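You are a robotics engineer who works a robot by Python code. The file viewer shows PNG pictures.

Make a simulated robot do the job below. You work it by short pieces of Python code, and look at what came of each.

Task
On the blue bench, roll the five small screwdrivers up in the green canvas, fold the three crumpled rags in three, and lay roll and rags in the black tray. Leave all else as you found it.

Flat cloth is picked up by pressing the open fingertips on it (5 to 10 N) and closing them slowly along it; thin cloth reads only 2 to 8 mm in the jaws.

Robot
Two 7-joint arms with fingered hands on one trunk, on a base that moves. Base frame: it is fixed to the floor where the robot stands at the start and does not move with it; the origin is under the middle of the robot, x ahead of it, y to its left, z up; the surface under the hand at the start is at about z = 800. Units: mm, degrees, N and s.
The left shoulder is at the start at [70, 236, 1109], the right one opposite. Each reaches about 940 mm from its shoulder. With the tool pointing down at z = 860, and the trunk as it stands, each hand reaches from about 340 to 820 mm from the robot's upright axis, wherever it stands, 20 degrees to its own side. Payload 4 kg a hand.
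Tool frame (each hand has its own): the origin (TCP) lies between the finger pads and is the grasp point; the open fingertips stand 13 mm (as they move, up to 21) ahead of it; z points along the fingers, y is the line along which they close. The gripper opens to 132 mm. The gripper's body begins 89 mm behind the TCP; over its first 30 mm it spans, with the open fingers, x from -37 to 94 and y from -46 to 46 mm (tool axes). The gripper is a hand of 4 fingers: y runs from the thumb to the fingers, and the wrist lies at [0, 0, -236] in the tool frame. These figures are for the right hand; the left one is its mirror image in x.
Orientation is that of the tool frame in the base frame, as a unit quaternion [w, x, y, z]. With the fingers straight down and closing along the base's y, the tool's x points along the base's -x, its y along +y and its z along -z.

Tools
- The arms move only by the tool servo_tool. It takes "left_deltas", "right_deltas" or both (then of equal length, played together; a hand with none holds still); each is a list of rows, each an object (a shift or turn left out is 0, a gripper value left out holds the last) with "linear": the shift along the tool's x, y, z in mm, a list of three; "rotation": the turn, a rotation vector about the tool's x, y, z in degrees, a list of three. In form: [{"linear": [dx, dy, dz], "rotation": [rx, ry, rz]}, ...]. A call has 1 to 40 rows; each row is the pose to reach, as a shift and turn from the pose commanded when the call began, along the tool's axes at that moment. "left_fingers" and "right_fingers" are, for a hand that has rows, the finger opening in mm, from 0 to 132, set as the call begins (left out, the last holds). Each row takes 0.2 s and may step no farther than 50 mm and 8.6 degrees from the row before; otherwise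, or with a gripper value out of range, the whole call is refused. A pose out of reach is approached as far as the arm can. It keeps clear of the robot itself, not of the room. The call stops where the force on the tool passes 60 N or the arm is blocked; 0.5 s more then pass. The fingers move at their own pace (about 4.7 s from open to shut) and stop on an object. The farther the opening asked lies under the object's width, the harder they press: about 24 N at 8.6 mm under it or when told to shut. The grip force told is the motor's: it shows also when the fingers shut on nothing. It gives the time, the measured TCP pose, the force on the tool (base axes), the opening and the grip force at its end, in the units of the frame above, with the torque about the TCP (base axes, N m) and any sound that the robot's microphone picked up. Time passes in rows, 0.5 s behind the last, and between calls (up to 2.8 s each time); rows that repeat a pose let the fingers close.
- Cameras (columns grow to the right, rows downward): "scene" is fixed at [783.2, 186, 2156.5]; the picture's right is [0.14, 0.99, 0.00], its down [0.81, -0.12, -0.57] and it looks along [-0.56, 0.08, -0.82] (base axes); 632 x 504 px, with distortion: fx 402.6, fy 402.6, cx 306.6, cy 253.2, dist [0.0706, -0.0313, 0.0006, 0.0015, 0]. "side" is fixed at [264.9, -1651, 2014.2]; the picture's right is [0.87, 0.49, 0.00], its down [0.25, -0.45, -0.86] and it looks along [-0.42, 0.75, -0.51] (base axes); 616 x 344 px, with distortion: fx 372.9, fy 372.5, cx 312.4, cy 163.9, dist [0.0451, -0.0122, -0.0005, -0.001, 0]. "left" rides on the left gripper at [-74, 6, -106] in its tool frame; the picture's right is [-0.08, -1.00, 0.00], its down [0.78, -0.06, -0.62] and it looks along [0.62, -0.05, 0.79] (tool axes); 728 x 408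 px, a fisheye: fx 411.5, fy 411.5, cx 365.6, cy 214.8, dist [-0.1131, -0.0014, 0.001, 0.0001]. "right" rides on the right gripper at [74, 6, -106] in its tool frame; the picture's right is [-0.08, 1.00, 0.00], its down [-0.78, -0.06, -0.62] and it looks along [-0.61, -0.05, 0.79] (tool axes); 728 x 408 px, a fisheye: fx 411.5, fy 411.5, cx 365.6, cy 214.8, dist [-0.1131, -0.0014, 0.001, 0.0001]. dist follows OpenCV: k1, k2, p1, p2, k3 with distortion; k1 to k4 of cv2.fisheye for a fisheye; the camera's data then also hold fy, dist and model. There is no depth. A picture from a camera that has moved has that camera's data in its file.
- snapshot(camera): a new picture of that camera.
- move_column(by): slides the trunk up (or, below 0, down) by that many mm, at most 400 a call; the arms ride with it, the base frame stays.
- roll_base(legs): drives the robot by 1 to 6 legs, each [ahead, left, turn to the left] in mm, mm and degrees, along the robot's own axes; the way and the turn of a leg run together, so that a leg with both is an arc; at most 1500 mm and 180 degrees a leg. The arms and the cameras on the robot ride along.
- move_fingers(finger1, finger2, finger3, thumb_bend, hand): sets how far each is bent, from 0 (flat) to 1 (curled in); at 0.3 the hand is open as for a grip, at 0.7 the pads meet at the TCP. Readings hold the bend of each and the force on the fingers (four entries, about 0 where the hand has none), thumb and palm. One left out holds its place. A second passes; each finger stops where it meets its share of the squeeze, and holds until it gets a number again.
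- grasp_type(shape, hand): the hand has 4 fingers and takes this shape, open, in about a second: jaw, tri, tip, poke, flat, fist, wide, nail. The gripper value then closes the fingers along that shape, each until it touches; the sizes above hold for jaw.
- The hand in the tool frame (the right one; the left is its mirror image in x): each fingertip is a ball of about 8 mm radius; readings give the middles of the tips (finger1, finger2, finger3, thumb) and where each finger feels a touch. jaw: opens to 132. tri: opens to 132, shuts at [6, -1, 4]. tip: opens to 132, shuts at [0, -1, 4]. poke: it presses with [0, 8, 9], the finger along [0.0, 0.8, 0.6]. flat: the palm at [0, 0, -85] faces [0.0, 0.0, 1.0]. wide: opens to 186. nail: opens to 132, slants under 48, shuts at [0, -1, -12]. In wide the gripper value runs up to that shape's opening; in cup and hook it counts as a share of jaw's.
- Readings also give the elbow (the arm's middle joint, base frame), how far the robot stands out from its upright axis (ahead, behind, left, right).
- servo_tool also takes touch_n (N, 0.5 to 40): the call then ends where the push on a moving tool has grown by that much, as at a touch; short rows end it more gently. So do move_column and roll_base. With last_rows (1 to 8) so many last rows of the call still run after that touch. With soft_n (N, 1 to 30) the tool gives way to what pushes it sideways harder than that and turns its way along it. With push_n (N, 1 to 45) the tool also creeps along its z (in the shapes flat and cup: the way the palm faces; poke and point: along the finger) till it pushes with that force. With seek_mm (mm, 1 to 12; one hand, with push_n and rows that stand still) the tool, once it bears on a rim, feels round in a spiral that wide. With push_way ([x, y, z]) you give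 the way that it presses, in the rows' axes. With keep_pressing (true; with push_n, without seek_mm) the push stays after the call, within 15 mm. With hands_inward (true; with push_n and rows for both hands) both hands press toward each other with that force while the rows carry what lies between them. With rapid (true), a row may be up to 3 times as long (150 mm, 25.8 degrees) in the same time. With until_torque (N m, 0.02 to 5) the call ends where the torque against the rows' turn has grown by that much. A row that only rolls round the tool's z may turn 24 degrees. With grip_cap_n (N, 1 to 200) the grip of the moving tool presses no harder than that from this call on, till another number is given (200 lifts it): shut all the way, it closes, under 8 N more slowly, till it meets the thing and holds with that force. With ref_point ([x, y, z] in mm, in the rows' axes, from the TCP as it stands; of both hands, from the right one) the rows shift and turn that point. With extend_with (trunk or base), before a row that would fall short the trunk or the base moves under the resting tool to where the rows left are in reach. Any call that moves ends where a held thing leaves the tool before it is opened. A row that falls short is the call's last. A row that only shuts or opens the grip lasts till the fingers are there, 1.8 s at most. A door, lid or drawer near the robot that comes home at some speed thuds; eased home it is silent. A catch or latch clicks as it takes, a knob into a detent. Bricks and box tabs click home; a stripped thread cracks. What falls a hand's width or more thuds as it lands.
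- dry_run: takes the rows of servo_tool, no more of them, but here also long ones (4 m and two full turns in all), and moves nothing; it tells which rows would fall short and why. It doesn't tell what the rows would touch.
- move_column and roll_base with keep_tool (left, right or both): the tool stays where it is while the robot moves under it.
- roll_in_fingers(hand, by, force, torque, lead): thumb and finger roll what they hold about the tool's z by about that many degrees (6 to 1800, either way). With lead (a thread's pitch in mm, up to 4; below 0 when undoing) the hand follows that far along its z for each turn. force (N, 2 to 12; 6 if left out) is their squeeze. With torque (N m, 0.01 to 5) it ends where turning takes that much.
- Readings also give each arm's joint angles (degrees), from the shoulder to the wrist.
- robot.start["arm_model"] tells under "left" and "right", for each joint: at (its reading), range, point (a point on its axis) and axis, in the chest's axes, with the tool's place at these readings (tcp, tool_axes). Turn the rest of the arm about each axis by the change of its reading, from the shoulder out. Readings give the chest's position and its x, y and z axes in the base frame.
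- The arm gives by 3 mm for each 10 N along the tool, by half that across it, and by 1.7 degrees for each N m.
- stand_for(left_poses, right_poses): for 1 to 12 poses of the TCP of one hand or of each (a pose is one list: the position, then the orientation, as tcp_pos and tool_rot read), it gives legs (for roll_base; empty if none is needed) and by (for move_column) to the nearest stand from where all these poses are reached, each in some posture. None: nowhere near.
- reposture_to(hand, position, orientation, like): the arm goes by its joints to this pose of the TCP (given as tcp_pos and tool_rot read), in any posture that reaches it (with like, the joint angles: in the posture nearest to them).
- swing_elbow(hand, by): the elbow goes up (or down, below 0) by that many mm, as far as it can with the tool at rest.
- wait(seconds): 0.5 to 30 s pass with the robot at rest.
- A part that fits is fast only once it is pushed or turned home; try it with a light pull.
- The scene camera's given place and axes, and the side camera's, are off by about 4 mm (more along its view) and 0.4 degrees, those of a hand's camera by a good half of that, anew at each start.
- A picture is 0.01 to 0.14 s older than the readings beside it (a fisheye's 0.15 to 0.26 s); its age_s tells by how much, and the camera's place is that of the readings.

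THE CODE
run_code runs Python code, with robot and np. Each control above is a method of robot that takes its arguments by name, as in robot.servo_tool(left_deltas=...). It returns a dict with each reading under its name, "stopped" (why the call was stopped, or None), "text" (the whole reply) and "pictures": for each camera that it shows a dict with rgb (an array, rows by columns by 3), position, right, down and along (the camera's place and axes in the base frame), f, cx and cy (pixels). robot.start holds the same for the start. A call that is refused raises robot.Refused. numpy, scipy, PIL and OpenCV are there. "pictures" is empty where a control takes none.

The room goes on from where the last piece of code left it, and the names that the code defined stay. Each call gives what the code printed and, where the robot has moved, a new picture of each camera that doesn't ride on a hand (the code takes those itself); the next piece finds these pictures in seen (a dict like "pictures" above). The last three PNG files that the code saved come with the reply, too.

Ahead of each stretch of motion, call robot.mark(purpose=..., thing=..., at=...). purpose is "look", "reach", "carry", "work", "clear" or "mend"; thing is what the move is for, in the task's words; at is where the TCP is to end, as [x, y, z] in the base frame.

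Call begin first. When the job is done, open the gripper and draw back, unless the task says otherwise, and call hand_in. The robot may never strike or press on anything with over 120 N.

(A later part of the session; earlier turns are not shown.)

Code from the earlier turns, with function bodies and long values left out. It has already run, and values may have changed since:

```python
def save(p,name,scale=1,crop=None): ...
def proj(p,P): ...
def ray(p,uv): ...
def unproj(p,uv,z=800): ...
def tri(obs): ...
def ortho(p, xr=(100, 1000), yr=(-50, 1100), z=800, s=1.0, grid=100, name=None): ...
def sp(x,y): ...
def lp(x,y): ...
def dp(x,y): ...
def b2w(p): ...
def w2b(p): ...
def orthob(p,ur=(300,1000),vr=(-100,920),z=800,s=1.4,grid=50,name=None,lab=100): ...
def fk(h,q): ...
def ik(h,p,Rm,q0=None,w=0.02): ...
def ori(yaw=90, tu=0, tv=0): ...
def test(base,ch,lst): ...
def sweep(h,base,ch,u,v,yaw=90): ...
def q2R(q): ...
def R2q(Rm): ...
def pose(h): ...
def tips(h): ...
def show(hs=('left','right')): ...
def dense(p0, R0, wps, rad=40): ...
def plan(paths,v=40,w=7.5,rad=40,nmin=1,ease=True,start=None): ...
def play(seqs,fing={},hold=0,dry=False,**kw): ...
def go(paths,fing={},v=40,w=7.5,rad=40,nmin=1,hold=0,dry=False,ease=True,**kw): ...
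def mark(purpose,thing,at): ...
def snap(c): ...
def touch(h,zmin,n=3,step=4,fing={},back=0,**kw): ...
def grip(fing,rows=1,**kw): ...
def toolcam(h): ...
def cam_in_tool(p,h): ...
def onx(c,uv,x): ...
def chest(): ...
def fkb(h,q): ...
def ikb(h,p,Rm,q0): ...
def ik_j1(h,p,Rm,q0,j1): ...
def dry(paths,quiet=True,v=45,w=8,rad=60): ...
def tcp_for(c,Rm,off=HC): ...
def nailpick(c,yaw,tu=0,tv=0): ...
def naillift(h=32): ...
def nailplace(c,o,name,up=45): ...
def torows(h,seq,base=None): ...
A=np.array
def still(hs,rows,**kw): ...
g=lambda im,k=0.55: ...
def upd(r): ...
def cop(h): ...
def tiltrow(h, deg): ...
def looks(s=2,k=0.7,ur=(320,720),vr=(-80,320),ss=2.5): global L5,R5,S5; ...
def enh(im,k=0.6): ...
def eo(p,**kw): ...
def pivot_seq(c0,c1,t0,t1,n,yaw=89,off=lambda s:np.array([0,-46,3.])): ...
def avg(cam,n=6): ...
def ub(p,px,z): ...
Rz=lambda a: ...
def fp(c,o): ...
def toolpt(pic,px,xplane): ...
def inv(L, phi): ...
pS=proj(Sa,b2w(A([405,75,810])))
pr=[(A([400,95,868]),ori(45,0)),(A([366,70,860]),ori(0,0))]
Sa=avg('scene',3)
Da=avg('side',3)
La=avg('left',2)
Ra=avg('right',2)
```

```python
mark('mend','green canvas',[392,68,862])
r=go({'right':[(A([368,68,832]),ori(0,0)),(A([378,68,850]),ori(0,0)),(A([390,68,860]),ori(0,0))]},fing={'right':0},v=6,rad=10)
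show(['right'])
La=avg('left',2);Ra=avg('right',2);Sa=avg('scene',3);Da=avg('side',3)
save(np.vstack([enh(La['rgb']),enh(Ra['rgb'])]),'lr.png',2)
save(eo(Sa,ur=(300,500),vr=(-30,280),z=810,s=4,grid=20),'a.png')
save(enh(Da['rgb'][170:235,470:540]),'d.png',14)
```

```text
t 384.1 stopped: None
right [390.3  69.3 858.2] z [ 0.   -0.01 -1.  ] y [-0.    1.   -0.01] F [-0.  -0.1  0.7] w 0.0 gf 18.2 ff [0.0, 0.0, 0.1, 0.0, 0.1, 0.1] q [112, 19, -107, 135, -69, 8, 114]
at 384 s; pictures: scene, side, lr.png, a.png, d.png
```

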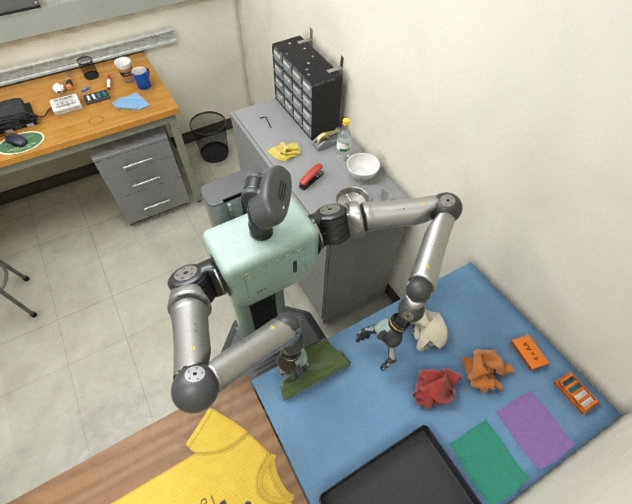

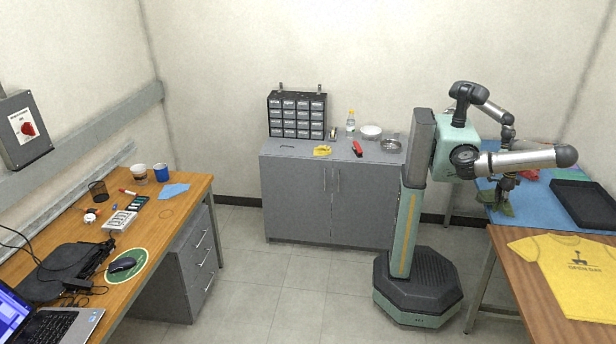

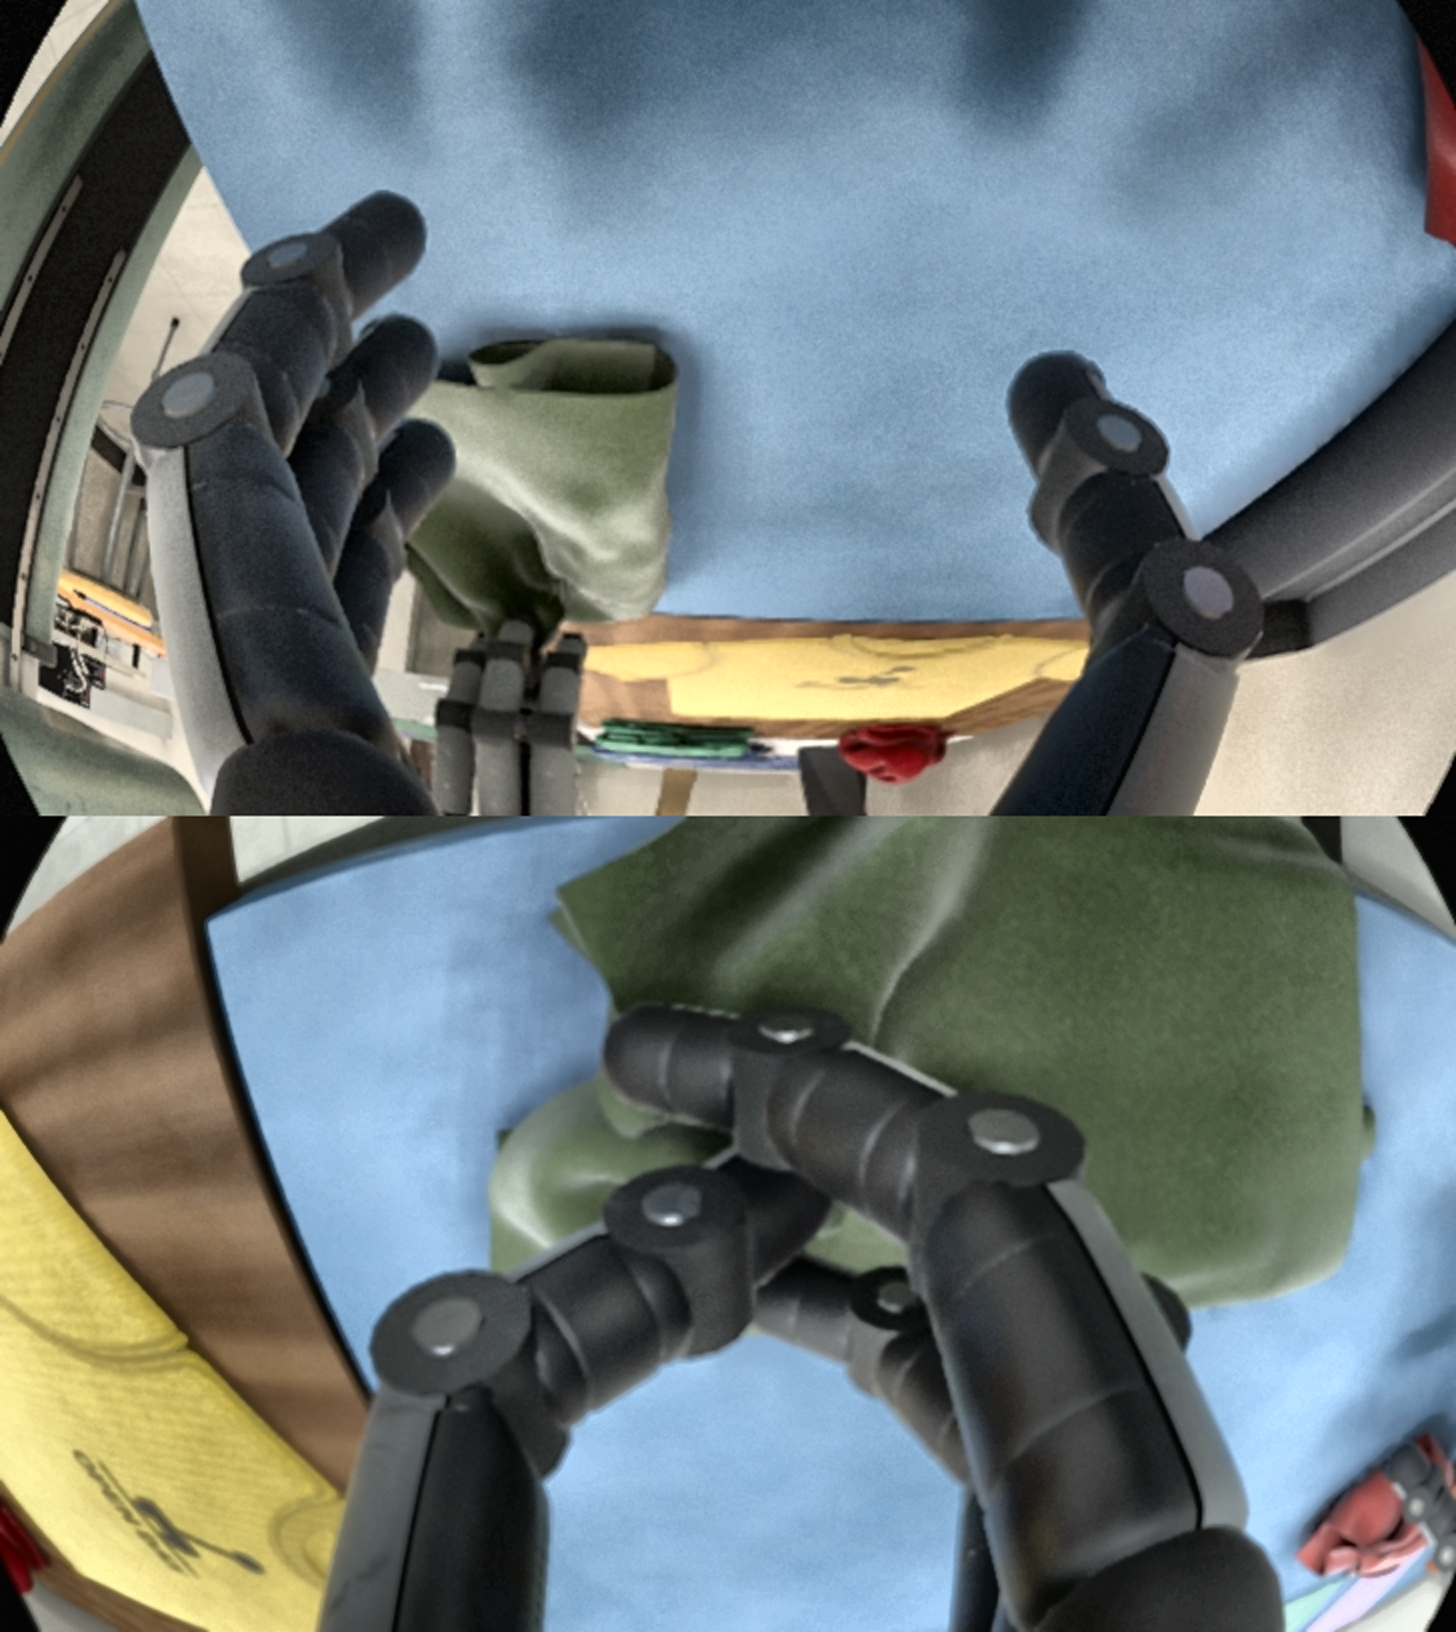

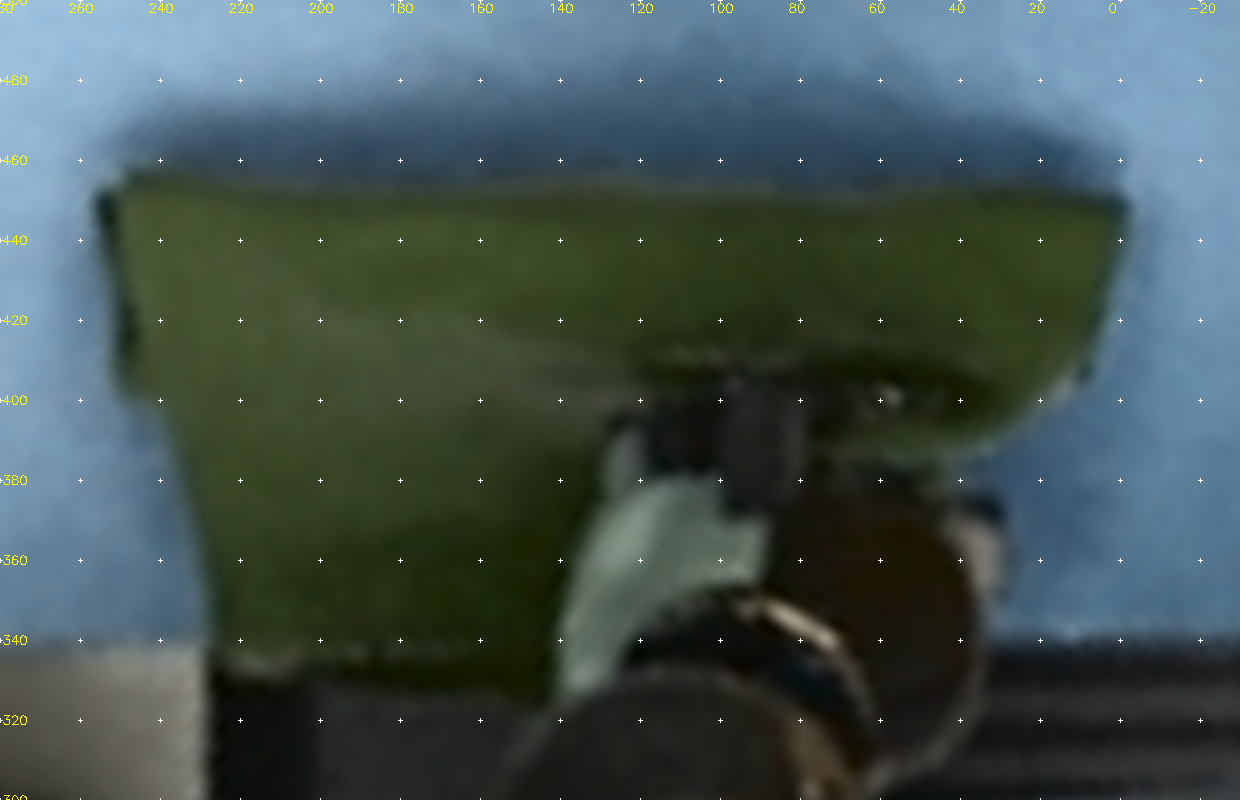

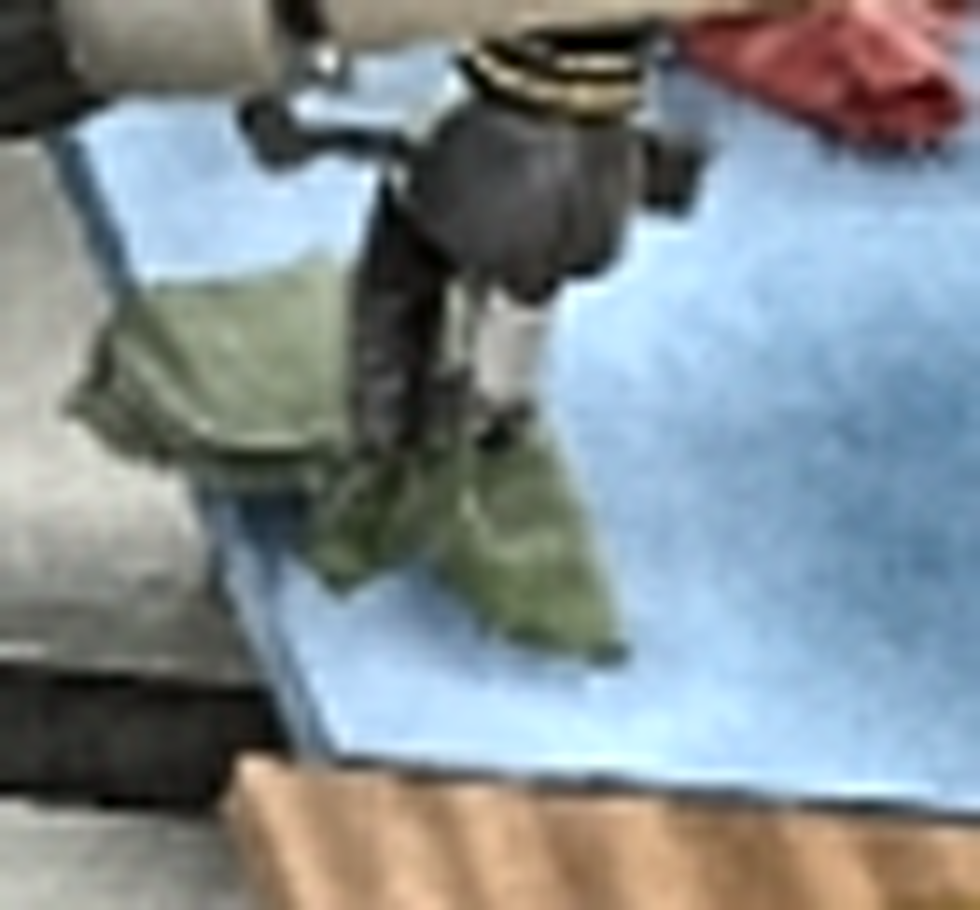

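```python
r=go({'right':[(A([397,66,880]),ori(0,0))]},fing={'right':0},v=5)
show(['right'])
La=avg('left',3);Ra=avg('right',2);Sa=avg('scene',4);Da=avg('side',4)
save(np.vstack([enh(La['rgb']),enh(Ra['rgb'])]),'lr.png',2)
save(eo(Sa,ur=(300,500),vr=(-30,280),z=810,s=4,grid=20),'a.png')
save(enh(Da['rgb'][170:235,470:540]),'d.png',14)
```

```text
t 386.1 stopped: None
right [396.9  65.3 880.1] z [-0.  0. -1.] y [0.01 1.   0.  ] F [0.1 0.2 0.9] w 0.0 gf 17.8 ff [0.0, 0.0, 0.0, 0.0, 0.0, 0.0] q [115, 22, -105, 135, -69, 12, 113]
at 386 s; pictures: scene, side, lr.png, a.png, d.png
```

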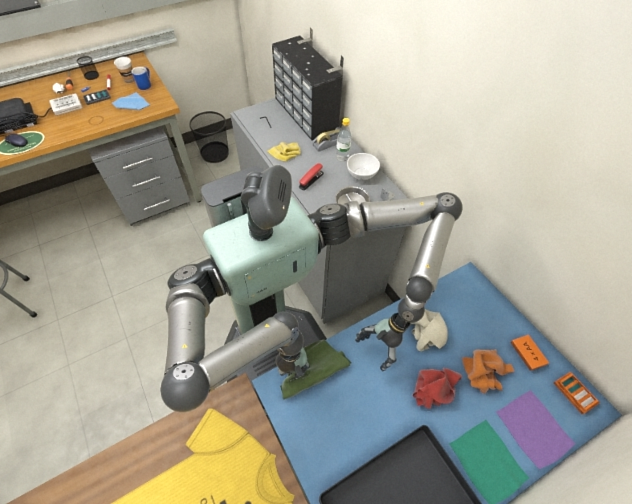

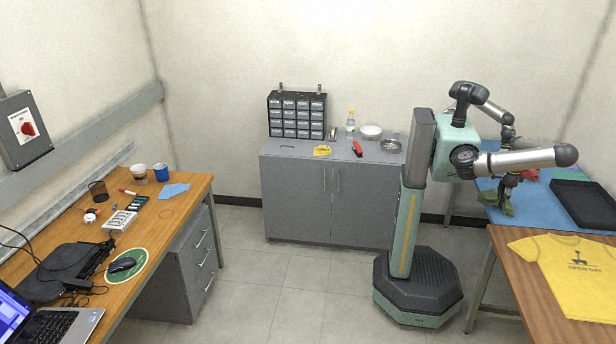

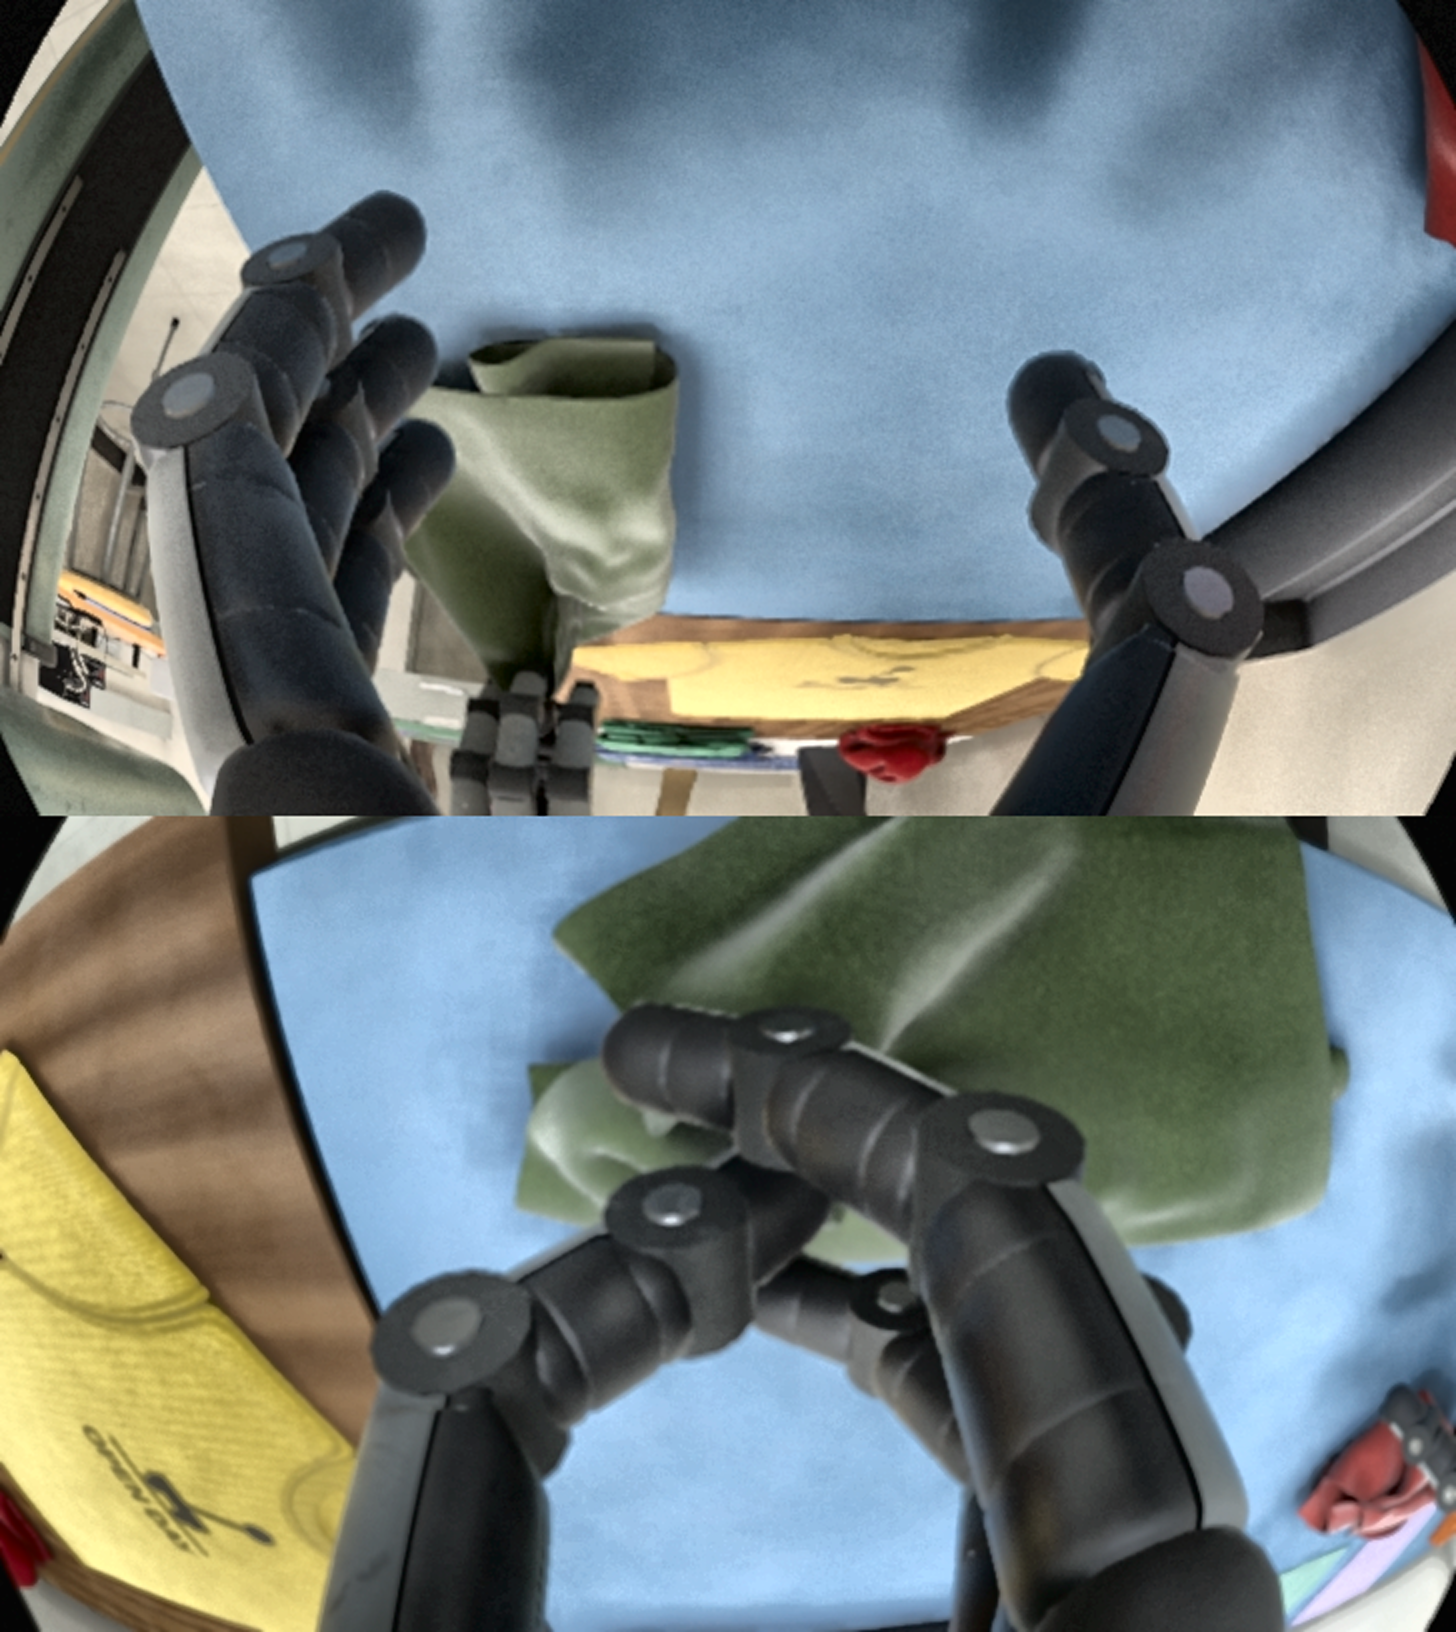

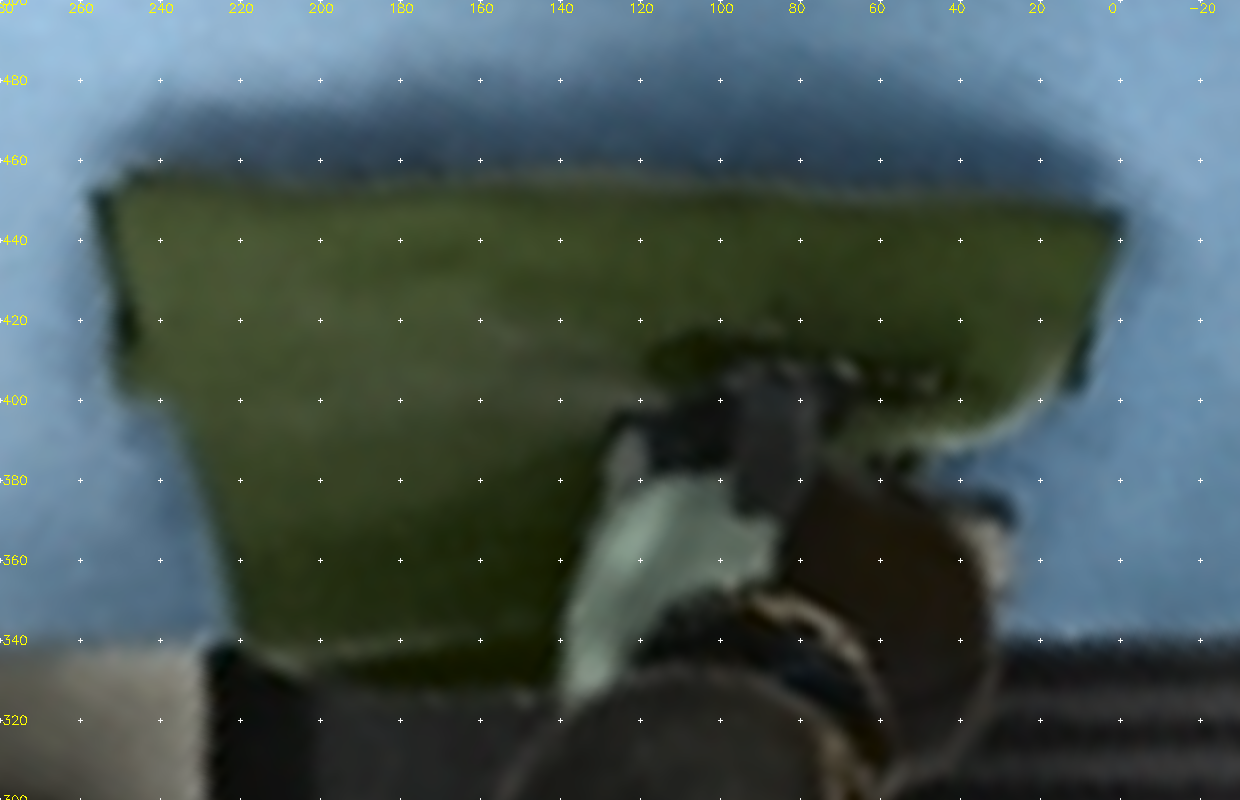

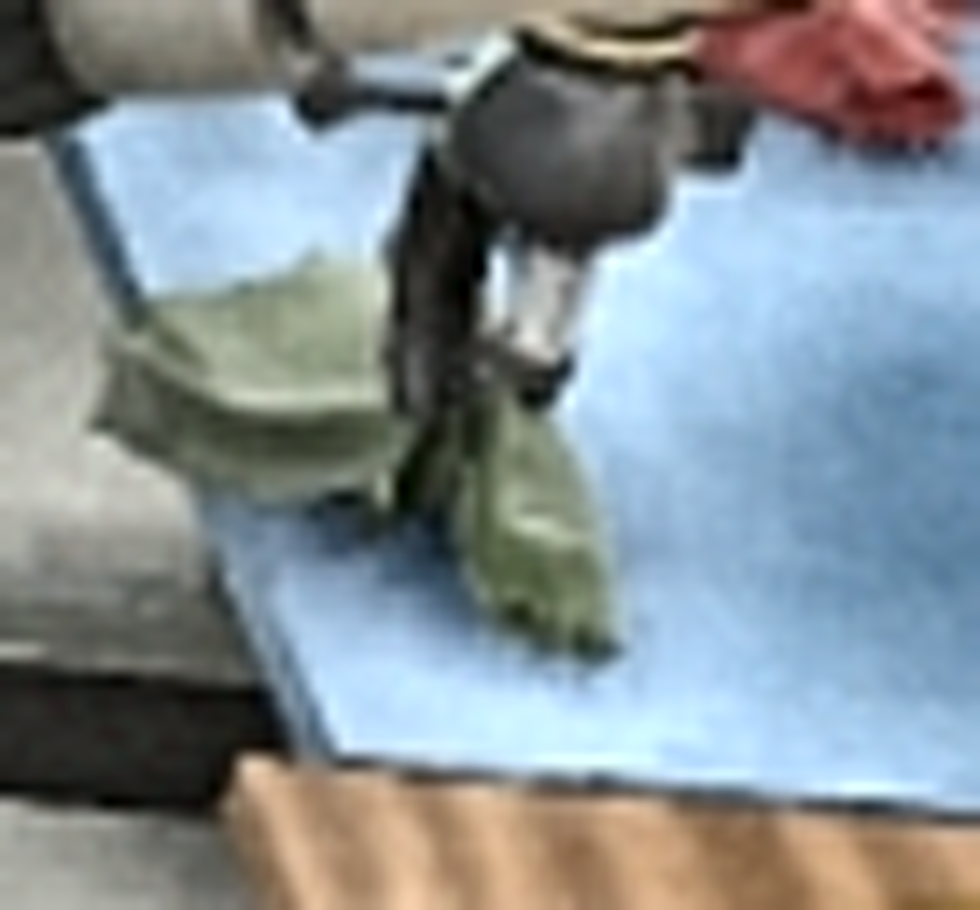

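```python
La=avg('left',8);Sa=avg('scene',10);Da=avg('side',10)
save(enh(La['rgb'][230:360,220:370]),'l.png',10)
save(enh(Sa['rgb'][335:405,270:355]),'a.png',16)
save(enh(Da['rgb'][185:225,485:525]),'d.png',24)
```

```text
at 386 s; pictures: l.png, a.png, d.png
```

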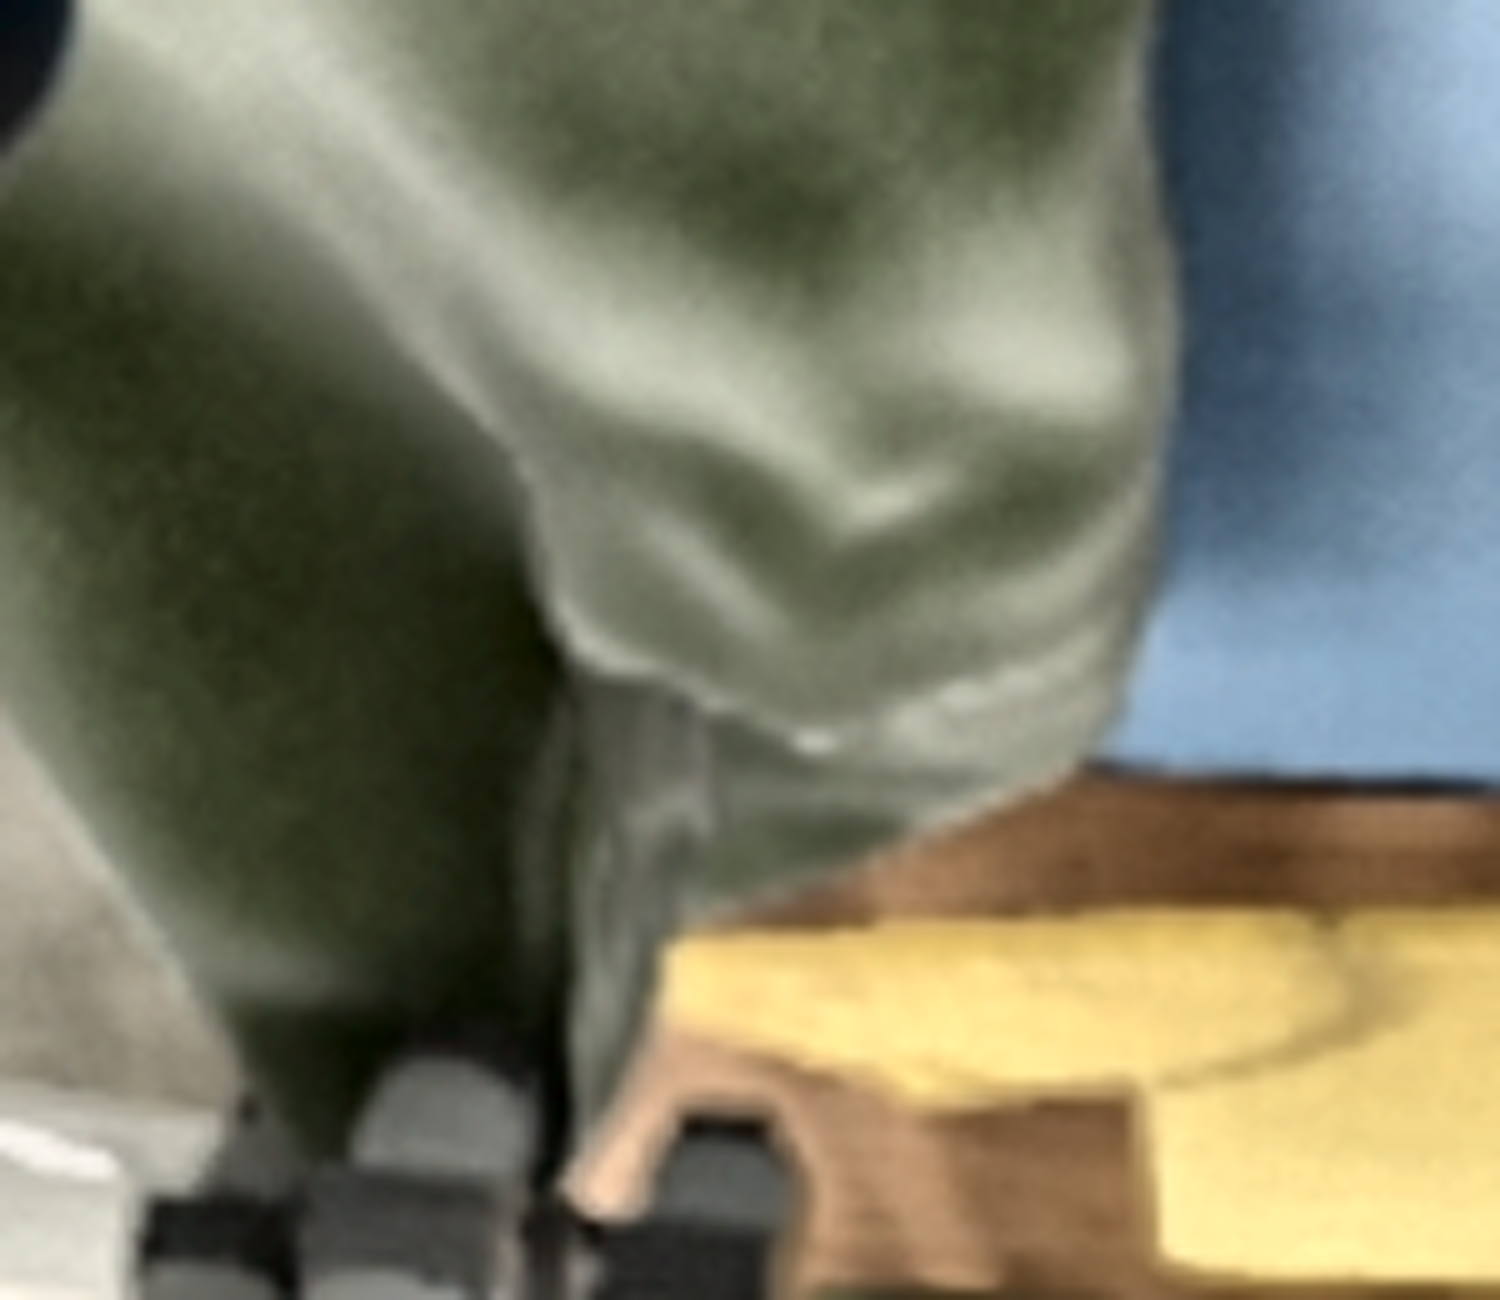

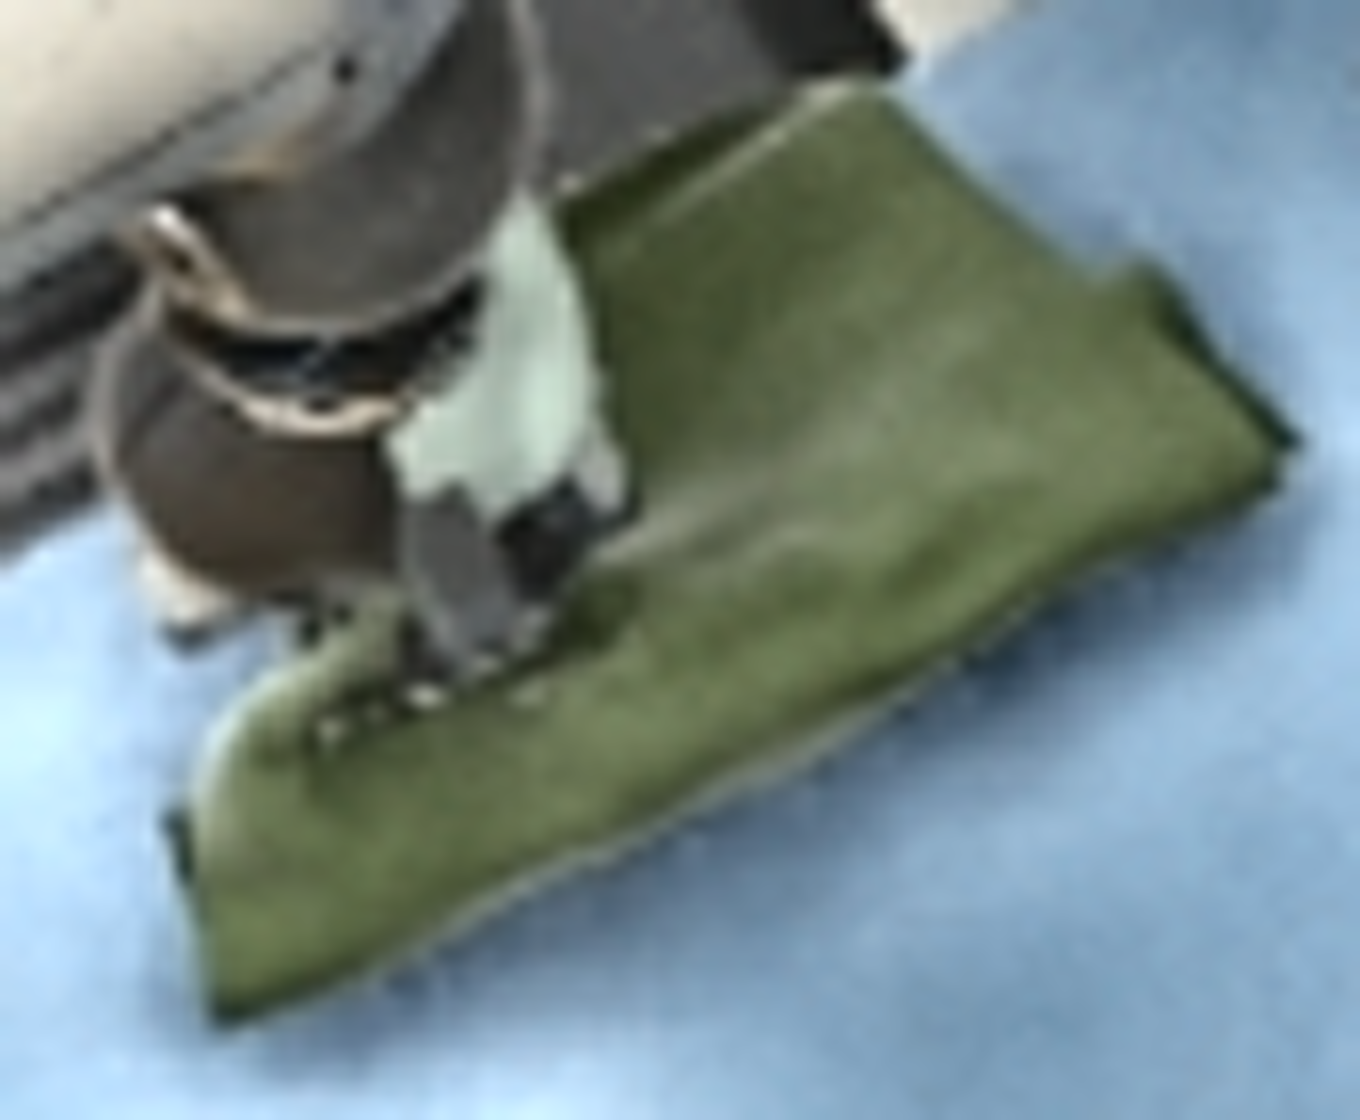

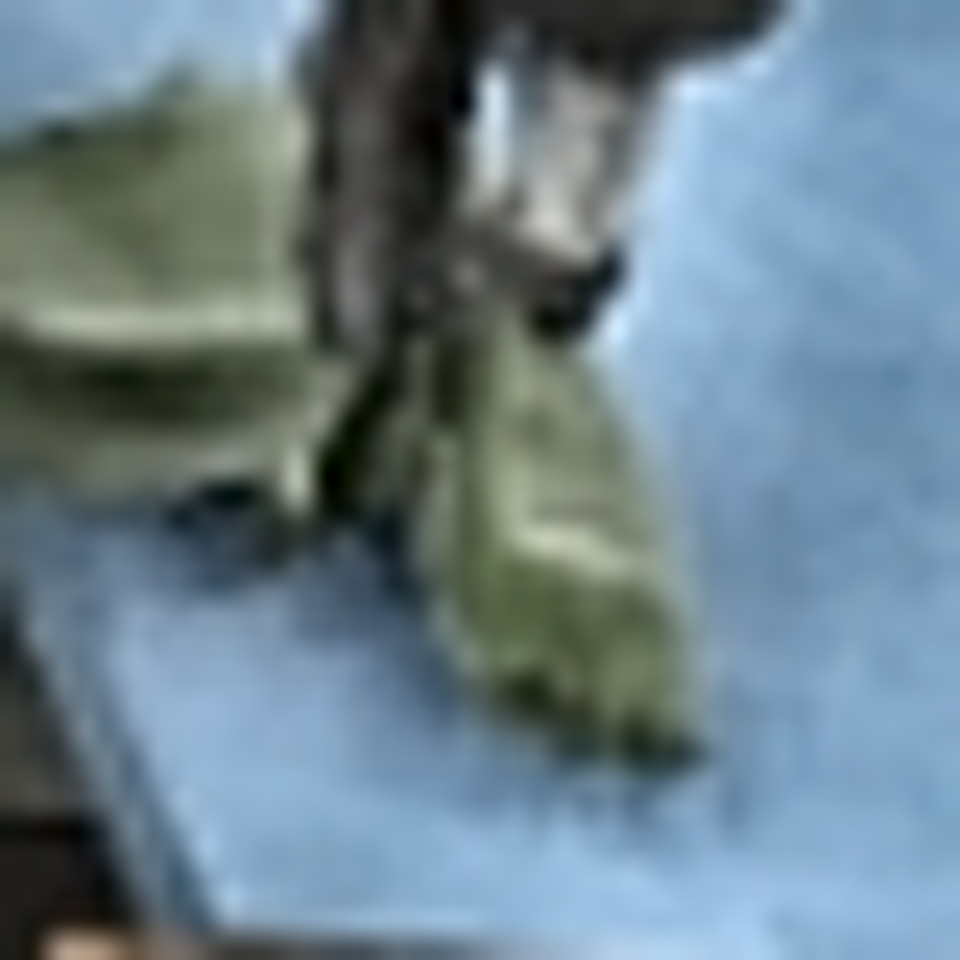

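```python
mark('mend','green canvas',[362,67,819])
r=go({'right':[(A([388,67,860]),ori(0,0)),(A([371,67,842]),ori(0,0)),(A([362,67,826]),ori(0,0)),(A([361,67,818.5]),ori(0,0))]},fing={'right':0},v=7,rad=10)
show(['right'])
r=grip({'right':44},rows=1)
show(['right'])
La=avg('left',2);Ra=avg('right',2);Sa=avg('scene',3);Da=avg('side',3)
save(np.vstack([enh(La['rgb']),enh(Ra['rgb'])]),'lr.png',2)
save(eo(Sa,ur=(300,500),vr=(-30,280),z=810,s=4,grid=20),'a.png')
save(enh(Da['rgb'][170:235,470:540]),'d.png',14)
```

```text
t 389.2 stopped: None
right [360.8  67.3 817.8] z [-0.  0. -1.] y [0.01 1.   0.  ] F [0.2 0.  1.7] w 0.0 gf 17.7 ff [0.1, 0.0, 0.0, 0.1, 0.0, 0.0] q [108, 16, -111, 138, -67, 0, 119]
t 390.5 stopped: None
right [361.3  67.3 818.2] z [-0.  0. -1.] y [-0.  1.  0.] F [-0.1 -0.3  1.3] w 47.9 gf 18.3 ff [0.0, 0.1, 0.0, 0.1, 0.1, 0.1] q [108, 17, -111, 138, -67, 0, 119]
at 391 s; pictures: scene, side, lr.png, a.png, d.png
```

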